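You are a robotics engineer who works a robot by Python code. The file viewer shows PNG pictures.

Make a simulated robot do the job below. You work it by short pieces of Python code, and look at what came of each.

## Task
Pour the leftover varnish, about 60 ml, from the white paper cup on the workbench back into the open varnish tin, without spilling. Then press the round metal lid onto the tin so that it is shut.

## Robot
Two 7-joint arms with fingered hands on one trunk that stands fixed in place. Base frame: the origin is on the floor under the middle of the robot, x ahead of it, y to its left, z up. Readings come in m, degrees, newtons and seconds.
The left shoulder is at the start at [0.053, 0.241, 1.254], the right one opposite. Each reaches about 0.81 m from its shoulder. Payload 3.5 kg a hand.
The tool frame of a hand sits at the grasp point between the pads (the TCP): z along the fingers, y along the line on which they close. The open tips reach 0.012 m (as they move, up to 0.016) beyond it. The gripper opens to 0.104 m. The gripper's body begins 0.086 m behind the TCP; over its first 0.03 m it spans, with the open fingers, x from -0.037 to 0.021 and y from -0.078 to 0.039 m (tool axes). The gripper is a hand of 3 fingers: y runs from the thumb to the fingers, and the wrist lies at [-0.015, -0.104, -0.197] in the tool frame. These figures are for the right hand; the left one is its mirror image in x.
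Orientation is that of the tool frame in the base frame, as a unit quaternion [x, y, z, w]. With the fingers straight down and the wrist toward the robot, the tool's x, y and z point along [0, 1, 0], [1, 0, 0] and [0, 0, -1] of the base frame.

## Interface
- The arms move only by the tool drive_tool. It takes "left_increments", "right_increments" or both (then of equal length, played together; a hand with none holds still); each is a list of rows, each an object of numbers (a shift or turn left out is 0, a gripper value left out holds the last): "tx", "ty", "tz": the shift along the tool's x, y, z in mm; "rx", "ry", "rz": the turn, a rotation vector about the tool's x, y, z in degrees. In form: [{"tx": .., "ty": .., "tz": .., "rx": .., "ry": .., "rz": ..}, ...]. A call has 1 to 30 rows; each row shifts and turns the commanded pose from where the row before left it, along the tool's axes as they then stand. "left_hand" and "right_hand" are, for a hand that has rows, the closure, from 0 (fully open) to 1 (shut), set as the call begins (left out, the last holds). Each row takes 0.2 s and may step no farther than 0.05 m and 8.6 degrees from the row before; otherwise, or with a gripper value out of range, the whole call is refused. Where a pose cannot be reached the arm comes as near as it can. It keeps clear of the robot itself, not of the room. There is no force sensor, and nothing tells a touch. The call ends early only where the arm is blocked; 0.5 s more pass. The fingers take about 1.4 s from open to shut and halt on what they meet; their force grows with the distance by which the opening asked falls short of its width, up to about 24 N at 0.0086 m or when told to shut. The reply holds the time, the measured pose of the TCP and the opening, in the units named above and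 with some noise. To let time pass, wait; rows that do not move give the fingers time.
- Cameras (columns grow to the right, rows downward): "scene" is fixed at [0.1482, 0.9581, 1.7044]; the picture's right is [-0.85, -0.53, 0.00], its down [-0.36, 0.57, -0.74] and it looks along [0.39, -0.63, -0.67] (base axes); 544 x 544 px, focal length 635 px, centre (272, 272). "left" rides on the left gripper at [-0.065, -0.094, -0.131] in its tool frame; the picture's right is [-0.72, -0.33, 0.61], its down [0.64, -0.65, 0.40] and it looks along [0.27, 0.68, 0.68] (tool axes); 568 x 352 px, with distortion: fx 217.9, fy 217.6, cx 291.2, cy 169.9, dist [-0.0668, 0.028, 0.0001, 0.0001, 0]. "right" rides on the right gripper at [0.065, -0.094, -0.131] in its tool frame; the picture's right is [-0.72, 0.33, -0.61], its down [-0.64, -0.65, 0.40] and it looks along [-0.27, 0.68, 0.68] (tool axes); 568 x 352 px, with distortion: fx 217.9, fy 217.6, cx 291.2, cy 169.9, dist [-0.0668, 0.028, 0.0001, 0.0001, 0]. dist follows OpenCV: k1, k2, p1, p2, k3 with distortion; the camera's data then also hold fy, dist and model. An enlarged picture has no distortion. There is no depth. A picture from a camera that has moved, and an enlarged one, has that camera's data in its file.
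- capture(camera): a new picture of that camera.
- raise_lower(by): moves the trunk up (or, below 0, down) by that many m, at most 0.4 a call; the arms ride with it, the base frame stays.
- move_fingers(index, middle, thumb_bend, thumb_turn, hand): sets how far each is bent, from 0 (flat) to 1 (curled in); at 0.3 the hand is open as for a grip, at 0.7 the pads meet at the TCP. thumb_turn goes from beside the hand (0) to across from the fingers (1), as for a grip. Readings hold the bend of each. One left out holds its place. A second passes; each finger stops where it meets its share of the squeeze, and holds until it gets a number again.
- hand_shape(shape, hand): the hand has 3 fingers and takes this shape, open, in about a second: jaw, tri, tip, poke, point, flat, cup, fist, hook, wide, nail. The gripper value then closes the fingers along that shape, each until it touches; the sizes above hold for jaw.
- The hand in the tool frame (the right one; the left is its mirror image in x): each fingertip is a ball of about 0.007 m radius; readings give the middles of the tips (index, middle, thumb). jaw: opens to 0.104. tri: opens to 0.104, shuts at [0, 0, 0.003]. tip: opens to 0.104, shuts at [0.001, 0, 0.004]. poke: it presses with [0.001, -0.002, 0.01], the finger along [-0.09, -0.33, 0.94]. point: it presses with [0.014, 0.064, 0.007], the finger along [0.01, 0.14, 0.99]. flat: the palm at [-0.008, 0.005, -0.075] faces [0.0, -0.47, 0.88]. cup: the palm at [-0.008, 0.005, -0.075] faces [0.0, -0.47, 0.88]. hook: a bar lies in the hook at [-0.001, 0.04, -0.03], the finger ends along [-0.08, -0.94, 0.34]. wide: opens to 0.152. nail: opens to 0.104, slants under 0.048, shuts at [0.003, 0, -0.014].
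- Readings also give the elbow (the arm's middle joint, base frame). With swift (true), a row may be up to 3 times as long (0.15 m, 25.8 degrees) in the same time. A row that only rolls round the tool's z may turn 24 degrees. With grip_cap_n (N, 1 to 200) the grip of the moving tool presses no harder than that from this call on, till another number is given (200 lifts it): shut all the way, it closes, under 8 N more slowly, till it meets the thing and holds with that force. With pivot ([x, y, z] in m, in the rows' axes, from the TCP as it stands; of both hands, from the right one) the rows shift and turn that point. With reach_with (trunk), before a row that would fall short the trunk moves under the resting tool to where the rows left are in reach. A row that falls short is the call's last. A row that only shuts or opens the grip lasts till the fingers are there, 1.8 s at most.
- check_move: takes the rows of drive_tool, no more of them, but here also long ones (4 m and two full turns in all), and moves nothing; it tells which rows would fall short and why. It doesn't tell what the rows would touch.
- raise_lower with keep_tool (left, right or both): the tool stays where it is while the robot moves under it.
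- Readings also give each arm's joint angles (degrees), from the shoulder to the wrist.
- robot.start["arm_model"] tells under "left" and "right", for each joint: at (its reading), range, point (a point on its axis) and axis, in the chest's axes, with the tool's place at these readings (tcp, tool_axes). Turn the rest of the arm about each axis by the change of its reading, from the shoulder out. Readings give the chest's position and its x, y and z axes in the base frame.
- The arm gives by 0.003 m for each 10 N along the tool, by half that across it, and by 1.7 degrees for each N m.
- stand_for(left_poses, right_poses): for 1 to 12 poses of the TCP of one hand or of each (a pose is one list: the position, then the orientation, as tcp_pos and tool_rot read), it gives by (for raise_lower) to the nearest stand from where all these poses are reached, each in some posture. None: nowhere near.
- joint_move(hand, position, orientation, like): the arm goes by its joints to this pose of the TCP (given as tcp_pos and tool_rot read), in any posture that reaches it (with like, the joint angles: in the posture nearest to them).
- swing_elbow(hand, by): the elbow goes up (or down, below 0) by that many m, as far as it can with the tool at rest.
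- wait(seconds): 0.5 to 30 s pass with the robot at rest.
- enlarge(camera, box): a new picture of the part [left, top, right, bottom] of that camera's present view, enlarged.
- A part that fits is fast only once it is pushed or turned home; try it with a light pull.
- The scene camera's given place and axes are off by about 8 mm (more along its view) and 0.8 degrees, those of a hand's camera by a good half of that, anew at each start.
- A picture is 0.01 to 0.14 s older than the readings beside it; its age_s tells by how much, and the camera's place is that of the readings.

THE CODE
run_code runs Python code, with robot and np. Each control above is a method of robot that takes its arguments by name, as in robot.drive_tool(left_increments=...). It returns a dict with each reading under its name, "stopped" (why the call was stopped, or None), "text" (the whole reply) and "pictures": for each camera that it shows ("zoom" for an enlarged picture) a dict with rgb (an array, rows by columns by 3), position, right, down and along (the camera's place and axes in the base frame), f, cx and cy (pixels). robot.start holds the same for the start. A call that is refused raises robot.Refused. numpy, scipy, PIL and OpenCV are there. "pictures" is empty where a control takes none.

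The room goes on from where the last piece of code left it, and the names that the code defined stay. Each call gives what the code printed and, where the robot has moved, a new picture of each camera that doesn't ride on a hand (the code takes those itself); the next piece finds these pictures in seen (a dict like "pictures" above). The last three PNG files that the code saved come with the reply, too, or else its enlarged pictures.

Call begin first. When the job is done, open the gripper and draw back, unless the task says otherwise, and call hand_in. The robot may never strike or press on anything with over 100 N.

Request:
begin()

```text
The code runs in /workdir/runs/start0.
clock: 0.0
left_tcp_pos: [0.3739, 0.4373, 1.2141]
left_tool_rot: [0.707, 0.707, 0.0, 0.0]
left_finger_gap: 0.1038
left_shape: jaw
left_bend: [0.3, 0.3, 0.3, 0.97]
left_fingertips: [[-0.0059, 0.0577, 0.003], [0.0113, 0.0598, 0.0039], [0.0007, -0.0592, 0.0026]]
left_joint angles: [19.8, 78.5, 29.0, 119.7, 83.7, -100.5, 24.1]
left_elbow: [0.0858, 0.5408, 1.2137]
right_tcp_pos: [0.5321, 0.0062, 1.2547]
right_tool_rot: [0.707, 0.707, 0.0, 0.0]
right_finger_gap: 0.1036
right_shape: jaw
right_bend: [0.3, 0.3, 0.3, 0.97]
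right_fingertips: [[0.0059, 0.0584, 0.003], [-0.011, 0.059, 0.0041], [0.0001, -0.0593, 0.0021]]
right_joint angles: [112.9, 8.1, -75.6, 79.2, -111.1, 97.2, -112.6]
right_elbow: [0.3386, -0.2545, 1.3543]
trunk travel left (down, up): [-0.35, 0.404]
chest position: [0.0325, 0.0007, 1.2562]
chest axes: [[0.9959, 0.0, -0.0909], [0.0, 1.0, 0.0], [0.0909, 0.0, 0.9959]]
at 0 s; pictures: scene
```

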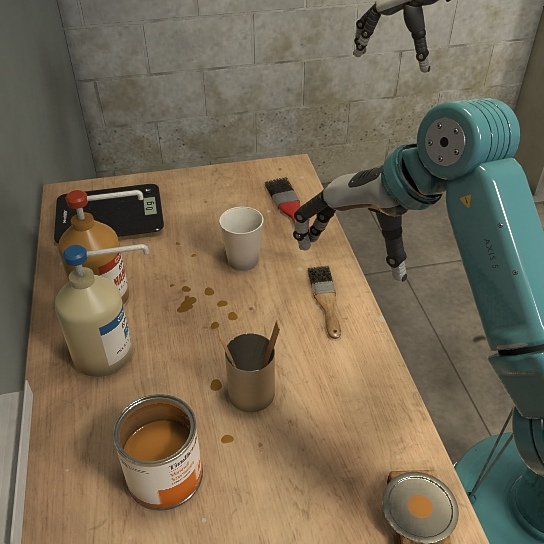

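```python
import numpy as np, json
from PIL import Image
s=robot.start
print({k:v for k,v in s.items() if k not in('pictures','text')})
p=s['pictures']['scene']
print({k:v for k,v in p.items() if k!='rgb'})
Image.fromarray(p['rgb']).resize((1088,1088),Image.LANCZOS).save('s.png')
for c in ['left','right']:
    r=robot.capture(camera=c)
    q=r['pictures'][c]
    print({k:v for k,v in q.items() if k!='rgb'})
    Image.fromarray(q['rgb']).resize((1136,704),Image.LANCZOS).save(c+'.png')
```

```text
{'stopped': None, 'clock': 0.0, 'left_tcp_pos': [0.3739, 0.4373, 1.2141], 'left_tool_rot': [0.707, 0.707, 0.0, 0.0], 'left_finger_gap': 0.1038, 'left_shape': 'jaw', 'left_bend': [0.3, 0.3, 0.3, 0.97], 'left_fingertips': [[-0.0059, 0.0577, 0.003], [0.0113, 0.0598, 0.0039], [0.0007, -0.0592, 0.0026]], 'left_joint angles': [19.8, 78.5, 29.0, 119.7, 83.7, -100.5, 24.1], 'left_elbow': [0.0858, 0.5408, 1.2137], 'right_tcp_pos': [0.5321, 0.0062, 1.2547], 'right_tool_rot': [0.707, 0.707, 0.0, 0.0], 'right_finger_gap': 0.1036, 'right_shape': 'jaw', 'right_bend': [0.3, 0.3, 0.3, 0.97], 'right_fingertips': [[0.0059, 0.0584, 0.003], [-0.011, 0.059, 0.0041], [0.0001, -0.0593, 0.0021]], 'right_joint angles': [112.9, 8.1, -75.6, 79.2, -111.1, 97.2, -112.6], 'right_elbow': [0.3386, -0.2545, 1.3543], 'trunk travel left (down, up)': [-0.35, 0.404], 'chest position': [0.0325, 0.0007, 1.2562], 'chest axes': [[0.9959, 0.0, -0.0909], [0.0, 1.0, 0.0], [0.0909, 0.0, 0.9959]], 'arm_model': {'left': {'at': [19.76, 78.46, 28.97, 119.68, 83.66, -100.49, 24.07], 'range': [[-66.0, 170.0], [-23.0, 147.0], [-147.0, 147.0], [2.0, 144.0], [-164.0, 164.0], [-115.0, 115.0], [-172.0, 172.0]], 'point': [[0.02, 0.1735, 0.0], [0.02, 0.2405, 0.0], [0.0261, 0.3292, -0.017], [0.0595, 0.5388, -0.0355], [0.1189, 0.5289, 0.0362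], [0.2216, 0.453, 0.1759], [0.2585, 0.453, 0.1352]], 'axis': [[0.0, -1.0, 0.0], [0.9411, 0.0, 0.3381], [-0.0676, -0.9798, 0.1883], [0.7456, -0.1751, -0.643], [-0.5424, 0.4009, -0.7382], [-0.3023, -0.9131, -0.2738], [-0.6719, 0.0004, 0.7406]], 'slides': [False, False, False, False, False, False, False], 'tcp': [0.3435, 0.4378, -0.011], 'tool_axes': [[0.0003, 1.0, -0.0003], [0.9959, -0.0003, 0.0909], [0.0909, -0.0003, -0.9959]]}, 'right': {'at': [112.94, 8.06, -75.61, 79.18, -111.06, 97.18, -112.64], 'range': [[-66.0, 170.0], [-23.0, 147.0], [-147.0, 147.0], [2.0, 144.0], [-164.0, 164.0], [-115.0, 115.0], [-172.0, 172.0]], 'point': [[0.02, -0.1735, 0.0], [0.02, -0.2405, 0.0], [0.1025, -0.2532, 0.0349], [0.2958, -0.2552, 0.1245], [0.3391, -0.1828, 0.165], [0.3767, -0.0094, 0.2311], [0.4137, -0.0094, 0.1904]], 'axis': [[0.0, -1.0, 0.0], [0.3898, 0.0, -0.9209], [0.9118, -0.1402, 0.3859], [-0.4096, -0.2461, 0.8784], [0.1988, 0.9157, 0.3493], [-0.6837, 0.3849, -0.62], [0.6718, 0.0001, -0.7407]], 'slides': [False, False, False, False, False, False, False], 'tcp': [0.4986, 0.0057, 0.0442], 'tool_axes': [[-0.0001, 1.0, 0.0001], [0.9959, 0.0001, 0.0907], [0.0907, 0.0001, -0.9959]]}}}
{'position': array([0.1482, 0.9581, 1.7044]), 'right': array([-0.8484, -0.5293,  0.    ]), 'down': array([-0.3552,  0.5693, -0.7414]), 'along': array([ 0.3924, -0.629 , -0.6711]), 'f': 635.2, 'cx': 272.0, 'cy': 272.0, 'age_s': 0.044}
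{'position': array([0.2801, 0.3732, 1.3456]), 'right': array([-0.3269, -0.7196, -0.6126]), 'down': array([-0.6531,  0.6406, -0.4039]), 'along': array([ 0.6831,  0.2681, -0.6793]), 'f': 217.9, 'cx': 291.2, 'cy': 169.9, 'fy': 217.6, 'dist': array([-0.0668,  0.028 ,  0.0001,  0.0001,  0.    ]), 'model': 'radial', 'age_s': 0.038}
{'position': array([0.4382, 0.0716, 1.3855]), 'right': array([ 0.3276, -0.7184,  0.6136]), 'down': array([-0.6526, -0.6417, -0.4029]), 'along': array([ 0.6832, -0.2684, -0.6791]), 'f': 217.9, 'cx': 291.2, 'cy': 169.9, 'fy': 217.6, 'dist': array([-0.0668,  0.028 ,  0.0001,  0.0001,  0.    ]), 'model': 'radial', 'age_s': 0.032}
at 0 s; pictures: s.png, left.png, right.png
```

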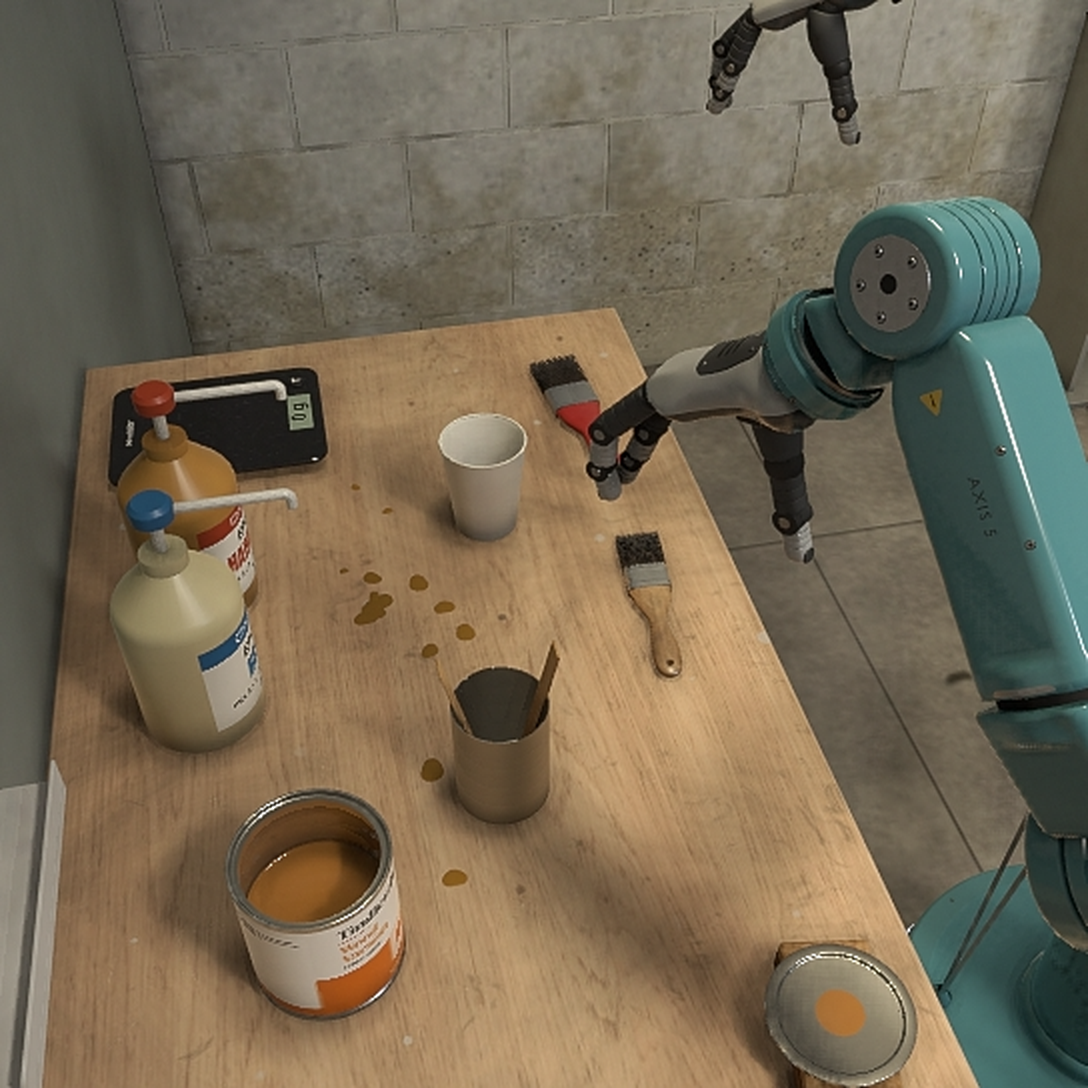

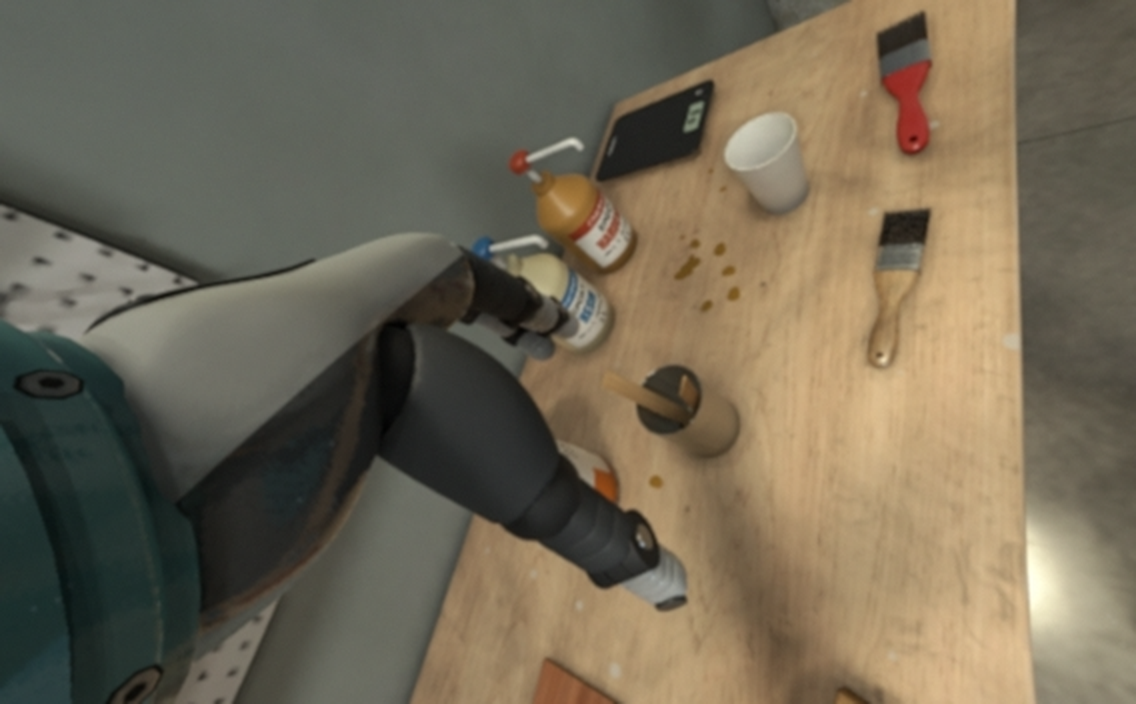

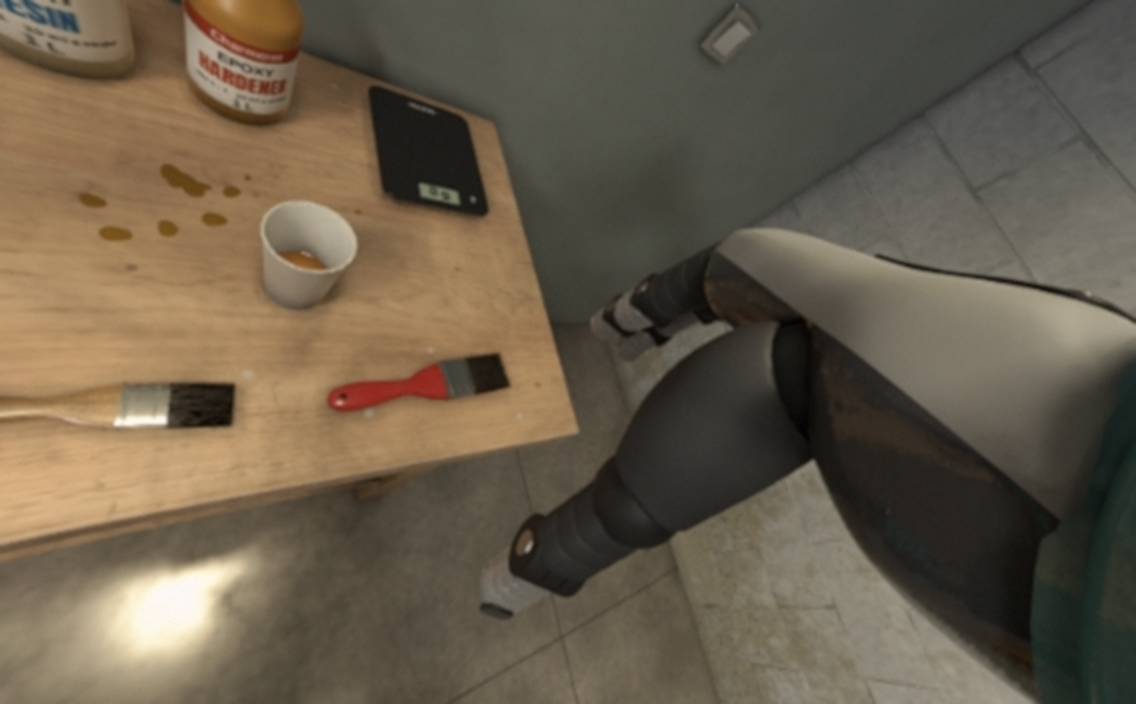

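```python
import cv2
from scipy.spatial.transform import Rotation as Rot
from scipy.optimize import least_squares
np.set_printoptions(precision=4,suppress=True,linewidth=150)
def ray(p,u,v):
    fy=p.get('fy',p['f'])
    if 'dist' in p and p['dist'] is not None:
        K=np.array([[p['f'],0,p['cx']],[0,fy,p['cy']],[0,0,1]])
        x,y=cv2.undistortPointsIter(np.array([[[u,v]]],float),K,np.array(p['dist'],float),None,None,(3,100,1e-9))[0,0]
    else:
        x,y=(u-p['cx'])/p['f'],(v-p['cy'])/fy
    d=x*np.array(p['right'])+y*np.array(p['down'])+np.array(p['along'])
    return np.array(p['position'],float),d/np.linalg.norm(d)
def proj(p,X):
    X=np.atleast_2d(X)-np.array(p['position'])
    x=X@np.array(p['right']);y=X@np.array(p['down']);z=X@np.array(p['along'])
    x=x/z;y=y/z
    if 'dist' in p and p['dist'] is not None:
        k1,k2,p1,p2,k3=p['dist'];r2=x*x+y*y
        g=1+k1*r2+k2*r2*r2+k3*r2**3
        x,y=x*g+2*p1*x*y+p2*(r2+2*x*x),y*g+p1*(r2+2*y*y)+2*p2*x*y
    return np.c_[p['f']*x+p['cx'],p.get('fy',p['f'])*y+p['cy']]
def tri(*rs):
    A=np.zeros((3,3));b=np.zeros(3)
    for o,d in rs:
        M=np.eye(3)-np.outer(d,d);A+=M;b+=M@o
    X=np.linalg.solve(A,b)
    return X,[round(float(np.linalg.norm(np.cross(X-o,d))),4) for o,d in rs]
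def onz(p,u,v,z):
    o,d=ray(p,u,v);return o+d*(z-o[2])/d[2]
S0=s['pictures']['scene']
L0=robot.capture(camera='left')['pictures']['left']
R0=robot.capture(camera='right')['pictures']['right']
pts={'s1':((418,582),(719,249),(214,219)),'s2':((444,607),(729,270),(167,228)),'s3':((465,632),(733,294),(115,234)),'s4':((430,651),(707,305),(92,200)),'s5':((372,578),(695,243),(231,191))}
for k,(a,b,c) in pts.items():
    print(k,tri(ray(S0,a[0]/2,a[1]/2),ray(L0,b[0]/2,b[1]/2),ray(R0,c[0]/2,c[1]/2)), tri(ray(L0,b[0]/2,b[1]/2),ray(R0,c[0]/2,c[1]/2)))
Z={}
for k,b in {'cup':[195,185,295,285],'tin':[95,385,225,515],'lid':[365,444,465,544]}.items():
    r=robot.enlarge(camera='scene',box=b);Z[k]=r['pictures']['zoom']
    print({k:v for k,v in Z[k].items() if k!='rgb'},Z[k]['rgb'].shape)
```

```text
s1 (array([0.69  , 0.3139, 0.9004]), [0.0045, 0.0066, 0.0052]) (array([0.7014, 0.3187, 0.8852]), [0.0019, 0.0019])
s2 (array([0.6522, 0.3257, 0.8995]), [0.0038, 0.0051, 0.005]) (array([0.6604, 0.3297, 0.8879]), [0.0024, 0.0024])
s3 (array([0.6192, 0.3414, 0.8988]), [0.0043, 0.0057, 0.0051]) (array([0.6279, 0.3465, 0.8852]), [0.0017, 0.0017])
s4 (array([0.6324, 0.3749, 0.8986]), [0.0037, 0.0047, 0.0053]) (array([0.6401, 0.3797, 0.8877]), [0.0026, 0.0026])
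s5 (array([0.7286, 0.3311, 0.9004]), [0.0037, 0.006, 0.0051]) (array([0.7396, 0.3357, 0.8872]), [0.0027, 0.0027])
{'position': array([0.1482, 0.9581, 1.7044]), 'right': array([-0.8484, -0.5293,  0.    ]), 'down': array([-0.3552,  0.5693, -0.7414]), 'along': array([ 0.3924, -0.629 , -0.6711]), 'f': 3455.6, 'cx': 418.9, 'cy': 473.3, 'age_s': 0.044} (544, 544, 3)
{'position': array([0.1482, 0.9581, 1.7044]), 'right': array([-0.8484, -0.5293,  0.    ]), 'down': array([-0.3552,  0.5693, -0.7414]), 'along': array([ 0.3924, -0.629 , -0.6711]), 'f': 2658.1, 'cx': 740.7, 'cy': -472.9, 'age_s': 0.044} (544, 544, 3)
{'position': array([0.1482, 0.9581, 1.7044]), 'right': array([-0.8484, -0.5293,  0.    ]), 'down': array([-0.3552,  0.5693, -0.7414]), 'along': array([ 0.3924, -0.629 , -0.6711]), 'f': 3455.6, 'cx': -505.9, 'cy': -935.7, 'age_s': 0.044} (544, 544, 3)
at 0 s; pictures: 006_zoom.png, 007_zoom.png, 008_zoom.png
```

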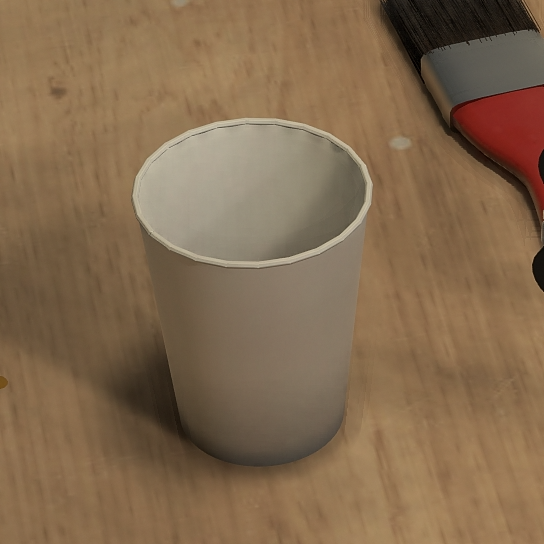

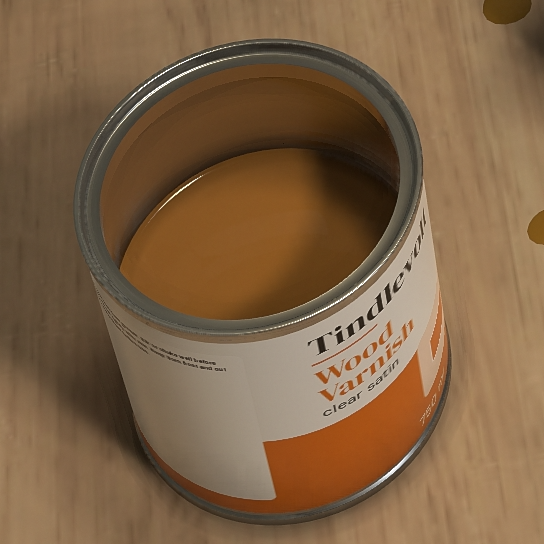

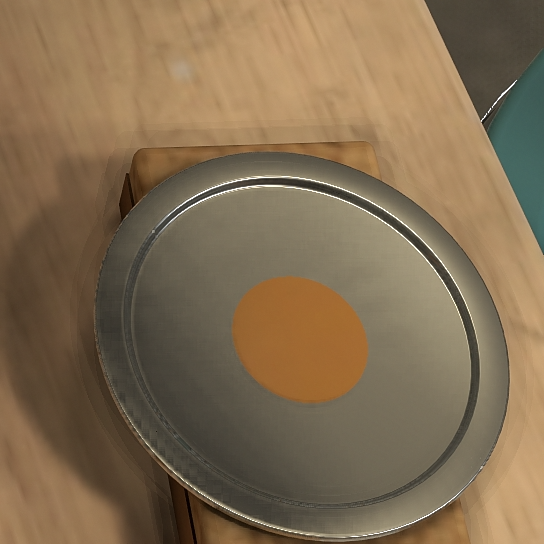

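```python
def fitcirc(p,px,z):
    P=np.array([onz(p,u,v,z)[:2] for u,v in px])
    f=lambda q:np.linalg.norm(P-q[:2],axis=1)-q[2]
    r=least_squares(f,np.r_[P.mean(0),0.04]);return r.x,np.abs(r.fun).max()
zt=0.895
cup_rim=[(133,197),(146,161),(190,130),(248,118),(306,125),(350,150),(372,185),(362,222),(320,254),(258,268),(200,262),(152,234)]
cup_bot=[(180,425),(205,452),(260,466),(310,456),(340,432)]
print('cup bot',fitcirc(Z['cup'],cup_bot,zt))
for z in (0.98,0.99,1.0,1.01): print(z,fitcirc(Z['cup'],cup_rim,z))
tin_rim=[(74,215),(100,125),(170,62),(265,39),(350,57),(405,105),(423,170),(400,245),(330,312),(235,337),(150,320),(95,275)]
tin_bot=[(140,445),(190,500),(270,524),(350,510),(420,455),(452,380)]
print('tin bot',fitcirc(Z['tin'],tin_bot,zt))
for z in (1.0,1.01,1.02): print(z,fitcirc(Z['tin'],tin_rim,z))
lid_rim=[(95,315),(125,222),(200,163),(270,152),(370,175),(460,245),(509,370),(485,465),(420,522),(330,540),(220,510),(130,420)]
for z in (0.91,0.92,0.93,0.94): print(z,fitcirc(Z['lid'],lid_rim,z))
for k,(u,v) in {'pot':(502,790),'resin':(205,700),'hard':(205,580),'brush':(668,668),'brush2':(638,540),'edge1':(615,308),'edge2':(975,1088),'back':(87,368),'back2':(45,1088)}.items():
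    print(k,onz(S0,u/2,v/2,zt))
```

```text
cup bot (array([0.6866, 0.1999, 0.0303]), np.float64(0.00013266046645065213))
0.98 (array([0.6966, 0.1869, 0.0416]), np.float64(0.0009754367508005776))
0.99 (array([0.689 , 0.1976, 0.041 ]), np.float64(0.0009619713069623434))
1.0 (array([0.6815, 0.2082, 0.0404]), np.float64(0.0009485058630953891))
1.01 (array([0.6739, 0.2189, 0.0399]), np.float64(0.0009350404192091863))
tin bot (array([0.5246, 0.638 , 0.0535]), np.float64(0.0005592724138031857))
1.0 (array([0.5295, 0.6352, 0.054 ]), np.float64(0.0009700085496948466))
1.01 (array([0.5241, 0.6398, 0.0533]), np.float64(0.0009562378427525817))
1.02 (array([0.5186, 0.6443, 0.0525]), np.float64(0.0009424671359161765))
0.91 (array([0.2015, 0.5013, 0.0498]), np.float64(0.0005979756629003394))
0.92 (array([0.2008, 0.507 , 0.0492]), np.float64(0.0005904482752819226))
0.93 (array([0.2001, 0.5128, 0.0485]), np.float64(0.0005829208874488651))
0.94 (array([0.1995, 0.5185, 0.0479]), np.float64(0.0005753934997472787))
pot [0.4976 0.4601 0.895 ]
resin [0.759  0.5143 0.895 ]
hard [0.8601 0.4065 0.895 ]
brush [0.4475 0.2776 0.895 ]
brush2 [0.5485 0.1473 0.895 ]
edge1 [ 0.7719 -0.2018  0.895 ]
edge2 [0.1093 0.4957 0.895 ]
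back [1.2117 0.2212 0.895 ]
back2 [0.6178 0.8129 0.895 ]
at 0 s; pictures: none, as the robot has not moved
```

```python
AM=s['arm_model']
ST={'r':s}
def upd(r):
    if 'left_tcp_pos' in r: ST['r']=r
    return r
def pose(h='left'):
    r=ST['r'];return np.array(r[h+'_tcp_pos']),Rot.from_quat(r[h+'_tool_rot'])
def chest():
    r=ST['r'];return np.array(r['chest position']),np.array(r['chest axes']).T
def fk(q,h='left',ch=None,full=False):
    m=AM[h];c,C=ch if ch is not None else chest()
    Rm=np.eye(3);t=np.zeros(3);pts=[]
    for i in range(7):
        a=np.array(m['axis'][i]);a=a/np.linalg.norm(a);p=np.array(m['point'][i])
        pts.append(Rm@p+t)
        Ri=Rot.from_rotvec(a*np.radians(q[i]-m['at'][i])).as_matrix()
        t=Rm@(p-Ri@p)+t;Rm=Rm@Ri
    P=c+C@(Rm@np.array(m['tcp'])+t);Rt=C@Rm@np.array(m['tool_axes']).T
    if full: return P,Rt,[c+C@x for x in pts]
    return P,Rt
print(fk(s['left_joint angles'],full=True))
def ik(P,Rt,q0,h='left',ch=None,w=0.0005):
    rg=np.array(AM[h]['range']);q0=np.clip(np.array(q0,float),rg[:,0]+1,rg[:,1]-1)
    def f(q):
        p,r=fk(q,h,ch)
        return np.r_[(p-P)*100,Rot.from_matrix(r@Rt.T).as_rotvec()*20,(q-q0)*w]
    r=least_squares(f,q0,bounds=(rg[:,0],rg[:,1]))
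    return r.x,np.linalg.norm(r.fun[:6])
def rows_for(poses,h='left',start=None,step=0.03,ang=6.0):
    p0,r0=start if start is not None else pose(h);rows=[]
    for p1,r1 in poses:
        p1=np.array(p1,float);rv=(r0.inv()*r1).as_rotvec()
        n=max(1,int(np.ceil(max(np.linalg.norm(p1-p0)/step,np.degrees(np.linalg.norm(rv))/ang)-1e-6)))
        pp,rp=p0,r0
        for i in range(1,n+1):
            p=p0+(p1-p0)*i/n;r=r0*Rot.from_rotvec(rv*i/n)
            d=rp.inv().apply(p-pp)*1000;w=np.degrees((rp.inv()*r).as_rotvec())
            rows.append(dict(tx=float(d[0]),ty=float(d[1]),tz=float(d[2]),rx=float(w[0]),ry=float(w[1]),rz=float(w[2])))
            pp,rp=p,r
        p0,r0=p1,r1
    return rows
def show(r=None,h='left'):
    r=r or ST['r']
    print('t',r['clock'],'stop',r['stopped'],'pos',r[h+'_tcp_pos'],'rot',r[h+'_tool_rot'],'gap',r[h+'_finger_gap'],'q',r[h+'_joint angles'],'elb',r[h+'_elbow'],'chest',r['chest position'])
def drive(rows,h='left',**kw):
    for i in range(0,len(rows),30):
        r=upd(robot.drive_tool(**{h+'_increments':rows[i:i+30]},**kw))
        if r['stopped']: print('STOPPED',r['stopped']);break
    return r
def go(poses,h='left',step=0.03,ang=6.0,start=None,**kw):
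    r=drive(rows_for(poses,h,start,step,ang),h,**kw)
    p,rr=pose(h)
    print('err mm',(p-np.array(poses[-1][0]))*1000,'deg',round(float(np.degrees((rr.inv()*poses[-1][1]).magnitude())),2))
    show(r,h);return r
def chk(poses,h='left',start=None):
    rows=rows_for(poses,h,start,10,400)
    r=robot.check_move(**{h+'_increments':rows});print(r['text'][:900]);return r
def Rzy(z,y):
    z=np.array(z,float);z/=np.linalg.norm(z);y=np.array(y,float);y-=z*(y@z);y/=np.linalg.norm(y)
    return Rot.from_matrix(np.c_[np.cross(y,z),y,z])
def Rdown(yaw): return Rzy([0,0,-1],[np.cos(np.radians(yaw)),np.sin(np.radians(yaw)),0])
def cap(c='left',name=None,sc=2):
    r=upd(robot.capture(camera=c));q=r['pictures'][c];q['tcp']=pose(c) if c!='scene' else None
    if name: Image.fromarray(q['rgb']).resize((q['rgb'].shape[1]*sc,q['rgb'].shape[0]*sc),Image.LANCZOS).save(name+'.png')
    return q
def zoom(c,box,name=None,sc=1):
    r=upd(robot.enlarge(camera=c,box=[int(b) for b in box]));q=r['pictures']['zoom'];q['tcp']=pose(c) if c!='scene' else None
    if name: Image.fromarray(q['rgb']).resize((int(q['rgb'].shape[1]*sc),int(q['rgb'].shape[0]*sc)),Image.LANCZOS).save(name+'.png')
    return q
chk([([0.25,0.60,1.15],Rdown(0))])
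chk([([0.25,0.60,1.15],Rdown(60))])
chk([([0.2,0.51,0.95],Rdown(60))])
chk([([0.52,0.64,1.02],Rdown(60))])
chk([([0.52,0.64,1.02],Rdown(20))])
```

```text
(array([0.3735, 0.4384, 1.2145]), array([[ 0.0003,  1.0001,  0.0008],
       [ 1.    , -0.0003, -0.0001],
       [-0.0001,  0.0008, -1.0001]]), [array([0.0524, 0.1742, 1.2544]), array([0.0524, 0.2412, 1.2544]), array([0.0569, 0.3299, 1.237 ]), array([0.0885, 0.5395, 1.2157]), array([0.1541, 0.5296, 1.2818]), array([0.2689, 0.4536, 1.4116]), array([0.302 , 0.4536, 1.3678])])
every row is in reach
left fingertips at the last pose, as now bent (base frame): [[0.308, 0.595, 1.147], [0.309, 0.612, 1.146], [0.191, 0.601, 1.148]]
every row is in reach
left fingertips at the last pose, as now bent (base frame): [[0.284, 0.648, 1.147], [0.27, 0.657, 1.146], [0.22, 0.549, 1.148]]
left hand would fall short: row 1 (row 1: joint 4 at its end (1 is at the shoulder); short by 0.149 m and 28.0 degrees; the last pose is in reach with the trunk moved by 0.05 m; with reach_with the robot looks for a place from which the rows are in reach)
left fingertips at the last pose, as now bent (base frame): [[0.234, 0.558, 0.947], [0.22, 0.567, 0.946], [0.17, 0.459, 0.948]]
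every row is in reach
left fingertips at the last pose, as now bent (base frame): [[0.554, 0.688, 1.017], [0.54, 0.697, 1.016], [0.49, 0.589, 1.018]]
every row is in reach
left fingertips at the last pose, as now bent (base frame): [[0.577, 0.655, 1.017], [0.572, 0.671, 1.016], [0.465, 0.62, 1.018]]
at 0 s; pictures: scene
```

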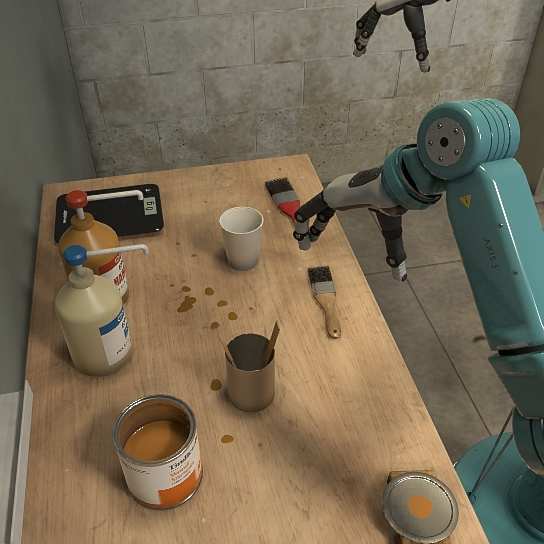

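```python
V={}
go([([0.42,0.66,1.20],Rdown(30))])
V['a']=cap('left','a'); V['as']=cap('scene')
go([([0.25,0.62,1.17],Rdown(30))])
V['b']=cap('left','b'); V['bs']=cap('scene')
```

```text
err mm [ 1.2  1.1 -3.4] deg 0.32
t 2.1 stop None pos [0.4212, 0.6611, 1.1966] rot [0.5, 0.866, -0.002, 0.002] gap 0.1036 q [12.5, 95.4, 13.5, 77.2, 80.2, -76.1, 17.0] elb [0.0744, 0.5397, 1.2936] chest [0.0326, 0.0007, 1.2562]
err mm [-0.2 -1.1  3.6] deg 0.3
t 3.8 stop None pos [0.2498, 0.6189, 1.1736] rot [0.501, 0.865, 0.002, 0.001] gap 0.1036 q [-10.7, 59.9, 77.9, 112.1, 60.5, -115.2, 7.3] elb [0.0228, 0.5144, 1.1292] chest [0.0322, 0.0001, 1.2548]
at 4 s; pictures: scene, a.png, b.png
```

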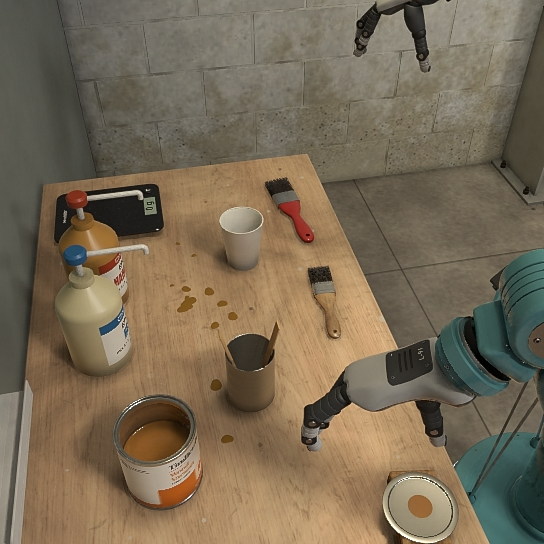

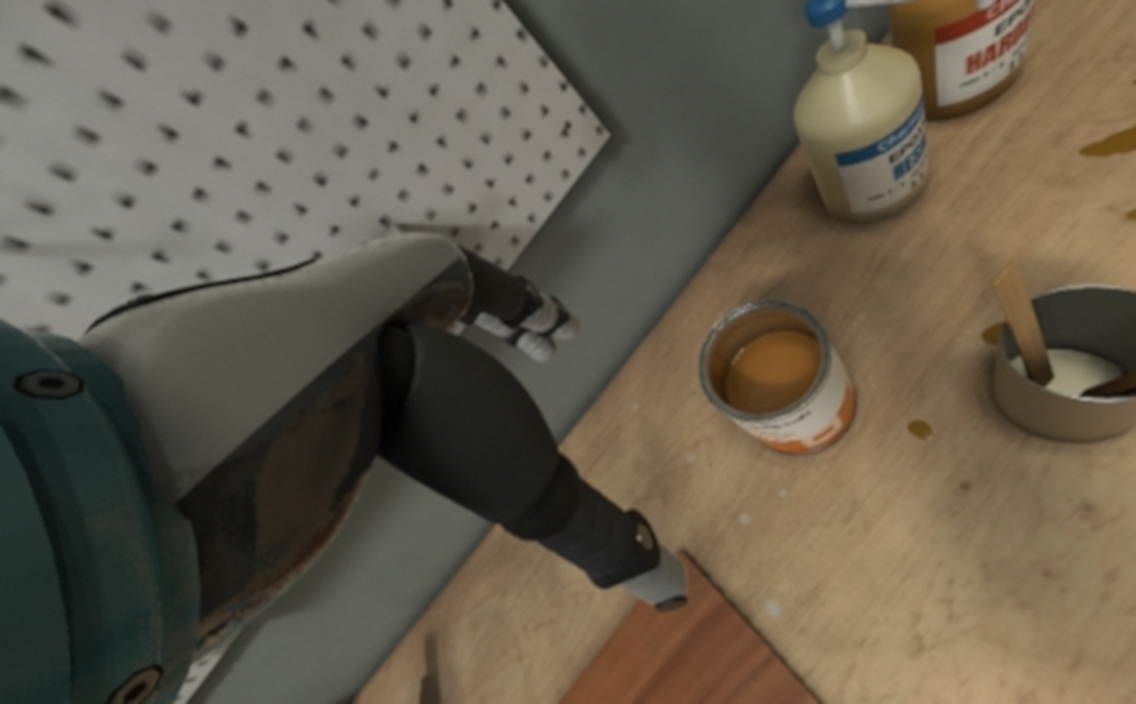

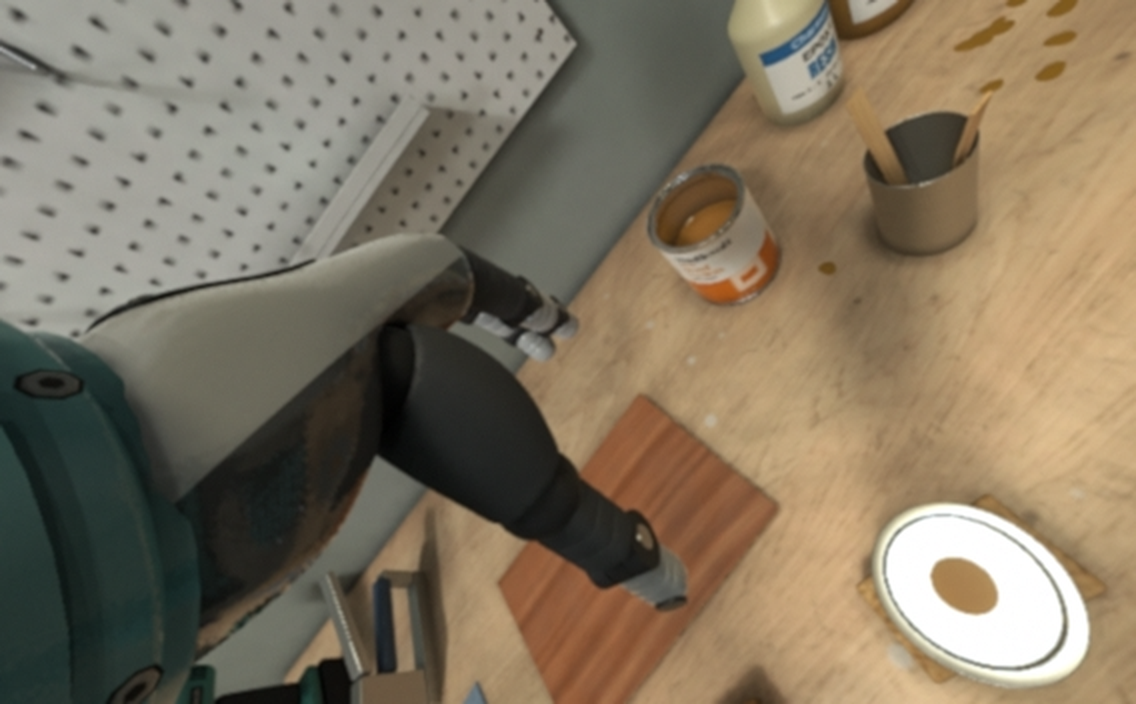

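```python
r=upd(robot.wait(seconds=0.5));show()
CAL=[]
q=zoom('left',[420,230,568,352],'a',2);print({k:v for k,v in q.items() if k!='rgb'},q['rgb'].shape);V['blid']=q
q=zoom('left',[300,0,568,200],'b',2);print({k:v for k,v in q.items() if k!='rgb'},q['rgb'].shape);CAL.append(q)
q=zoom('left',[220,120,380,320],'c',2);V['fing']=q;print({k:v for k,v in q.items() if k!='rgb'},q['rgb'].shape);print(ST['r']['left_fingertips'])
```

```text
t 4.3 stop None pos [0.2499, 0.619, 1.1737] rot [0.501, 0.866, 0.0, -0.001] gap 0.1036 q [-10.7, 60.1, 77.8, 111.9, 60.5, -115.3, 7.3] elb [0.0228, 0.5144, 1.1292] chest [0.0322, 0.0002, 1.2548]
{'position': array([0.2014, 0.5161, 1.3051]), 'right': array([ 0.0749, -0.7856, -0.6141]), 'down': array([-0.886 ,  0.2302, -0.4026]), 'along': array([ 0.4576,  0.5742, -0.6789]), 'f': 597.0, 'cx': -275.9, 'cy': -169.1, 'age_s': 0.023, 'tcp': (array([0.2499, 0.619 , 1.1737]), Rotation.from_matrix(array([[-0.4985,  0.8669, -0.0017],
                            [ 0.8669,  0.4985,  0.001 ],
                            [ 0.0017, -0.001 , -1.    ]])))} (351, 568, 3)
{'position': array([0.2014, 0.5161, 1.3051]), 'right': array([ 0.0749, -0.7856, -0.6141]), 'down': array([-0.886 ,  0.2302, -0.4026]), 'along': array([ 0.4576,  0.5742, -0.6789]), 'f': 367.1, 'cx': 49.0, 'cy': 298.6, 'age_s': 0.023, 'tcp': (array([0.2499, 0.619 , 1.1737]), Rotation.from_matrix(array([[-0.4985,  0.8669, -0.0017],
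                            [ 0.8669,  0.4985,  0.001 ],
                            [ 0.0017, -0.001 , -1.    ]])))} (351, 568, 3)
{'position': array([0.2014, 0.5161, 1.3051]), 'right': array([ 0.0749, -0.7856, -0.6141]), 'down': array([-0.886 ,  0.2302, -0.4026]), 'along': array([ 0.4576,  0.5742, -0.6789]), 'f': 371.2, 'cx': 268.3, 'cy': 86.2, 'age_s': 0.023, 'tcp': (array([0.2499, 0.619 , 1.1737]), Rotation.from_matrix(array([[-0.4985,  0.8669, -0.0017],
                            [ 0.8669,  0.4985,  0.001 ],
                            [ 0.0017, -0.001 , -1.    ]])))} (351, 568, 3)
[[-0.0059, 0.0577, 0.003], [0.0113, 0.0598, 0.0039], [0.0007, -0.0592, 0.0026]]
at 4 s; pictures: scene, a.png, b.png, c.png
```

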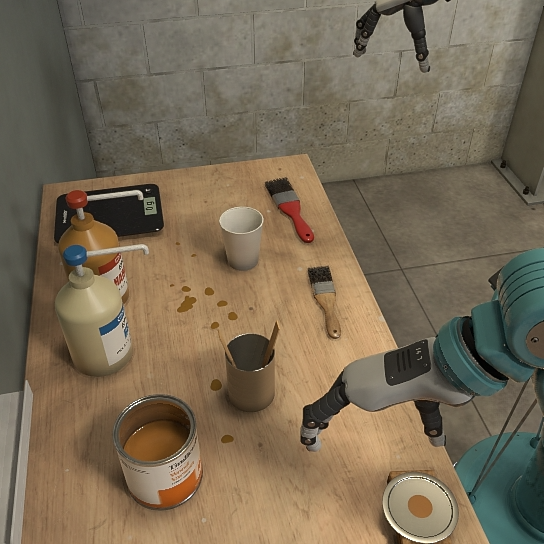

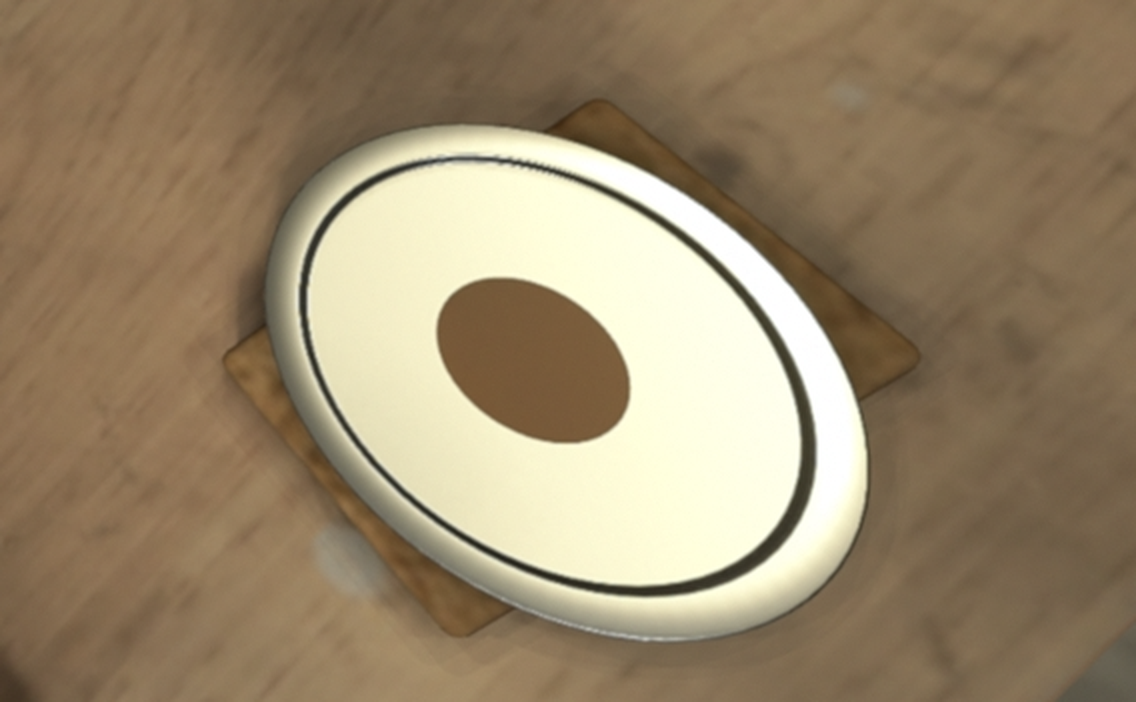

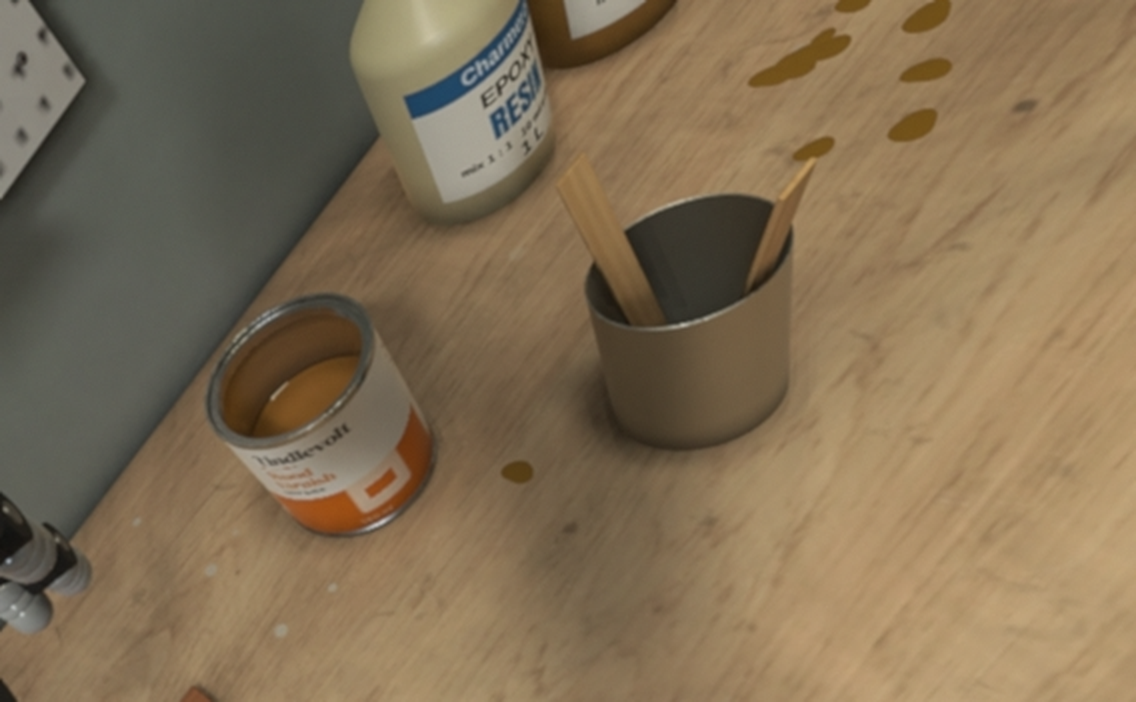

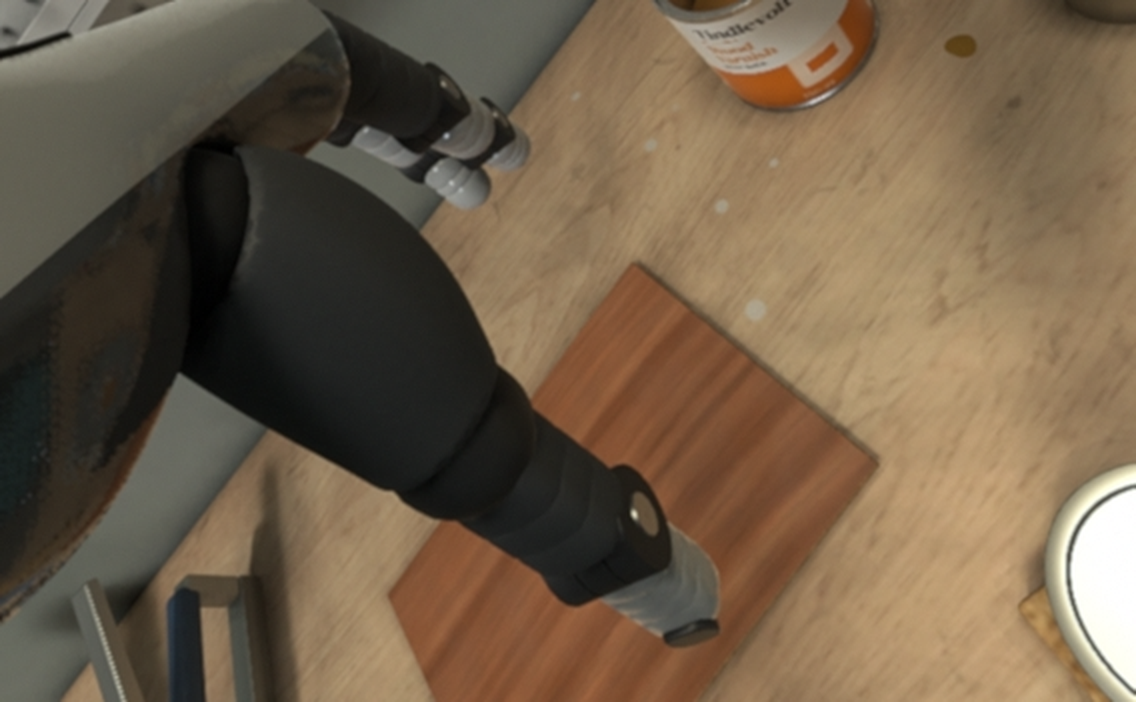

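```python
def tiles(c='left'):
    out=[]
    bx=[[290,0,568,176],[290,176,568,352]] if c=='left' else [[0,0,278,176],[0,176,278,352]]
    for b in bx: out.append(zoom(c,b))
    return out
CAL=[tiles()]
def zoomat(c,X,half,name=None,sc=1):
    p=cap(c);u,v=proj(p,X)[0];H,W=p['rgb'].shape[:2]
    hw=half*(W/H);hh=half
    l=np.clip(u-hw,0,W-2*hw);t=np.clip(v-hh,0,H-2*hh)
    return zoom(c,[round(l),round(t),round(l+2*hw),round(t+2*hh)],name,sc)
TIN=np.array([0.524,0.639,1.008]);CUP=np.array([0.687,0.2,0.992]);LID=np.array([0.2,0.51,0.92])
TV=[zoomat('left',TIN-[0,0,0.04],45)]
LV=[V['blid']]
for P,yw in [([0.44,0.70,1.17],50),([0.52,0.66,1.17],15),([0.52,0.52,1.2],45),([0.50,0.40,1.2],-5)]:
    go([(P,Rdown(yw))]);upd(robot.wait(seconds=0.5));show()
    CAL.append(tiles());TV.append(zoomat('left',TIN-[0,0,0.04],50))
    if ST['r']['stopped']: break
def grid(qs,name,nc=2):
    ims=[q['rgb'] if isinstance(q,dict) else q for q in qs]
    h=max(i.shape[0] for i in ims);w=max(i.shape[1] for i in ims);nr=(len(ims)+nc-1)//nc
    G=np.zeros((h*nr,w*nc,3),np.uint8)
    for k,i in enumerate(ims): G[k//nc*h:k//nc*h+i.shape[0],k%nc*w:k%nc*w+i.shape[1]]=i
    Image.fromarray(G).save(name+'.png')
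grid(sum(CAL,[]),'a');grid(TV,'b')
```

```text
err mm [-0.6  1.6  0.1] deg 0.23
t 6.4 stop None pos [0.4394, 0.7016, 1.1701] rot [0.342, 0.94, 0.002, 0.0] gap 0.1036 q [-28.2, 98.9, 45.9, 69.6, 71.3, -73.4, 36.2] elb [0.1042, 0.5341, 1.3022] chest [0.0329, -0.0002, 1.2552]
t 6.9 stop None pos [0.4394, 0.7016, 1.1701] rot [0.342, 0.94, 0.003, -0.001] gap 0.1036 q [-28.1, 98.8, 45.9, 69.8, 71.1, -73.4, 36.3] elb [0.105, 0.5348, 1.2966] chest [0.0331, -0.0003, 1.2551]
err mm [-1.5 -1.5 -0.8] deg 0.33
t 8.6 stop None pos [0.5185, 0.6585, 1.1692] rot [0.609, 0.793, -0.002, -0.002] gap 0.1036 q [-47.3, 113.5, 51.6, 46.5, 108.6, -61.0, -10.3] elb [0.1752, 0.5077, 1.3251] chest [0.0329, -0.0002, 1.2551]
t 9.1 stop None pos [0.5183, 0.6589, 1.1692] rot [0.608, 0.794, -0.001, -0.001] gap 0.1036 q [-47.2, 113.4, 51.5, 46.7, 108.5, -60.9, -10.1] elb [0.1752, 0.5077, 1.3251] chest [0.0329, -0.0002, 1.2551]
err mm [-0.9 -0.1  1.4] deg 0.49
t 10.5 stop None pos [0.5191, 0.5199, 1.2014] rot [0.384, 0.924, 0.001, 0.004] gap 0.1036 q [-30.6, 116.6, 43.0, 86.6, 78.7, -76.0, 62.3] elb [0.1578, 0.5008, 1.3644] chest [0.0319, -0.0007, 1.2541]
t 11.0 stop None pos [0.5195, 0.5202, 1.201] rot [0.385, 0.923, 0.0, 0.004] gap 0.1036 q [-30.7, 116.5, 43.0, 86.5, 78.9, -76.0, 62.0] elb [0.1578, 0.5008, 1.3644] chest [0.0322, -0.0006, 1.2541]
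err mm [3.3 1.1 0. ] deg 0.56
t 13.1 stop None pos [0.5033, 0.4011, 1.2] rot [0.736, 0.677, 0.002, -0.004] gap 0.1036 q [-30.9, 110.4, 50.3, 99.7, 94.7, -64.6, 22.2] elb [0.142, 0.5155, 1.3476] chest [0.0327, -0.0002, 1.2548]
t 13.6 stop None pos [0.5033, 0.4015, 1.2002] rot [0.736, 0.677, 0.002, -0.004] gap 0.1036 q [-30.9, 110.4, 50.3, 99.6, 94.7, -64.6, 22.3] elb [0.1406, 0.5156, 1.3413] chest [0.0326, -0.0002, 1.2548]
at 14 s; pictures: scene, a.png, b.png
```

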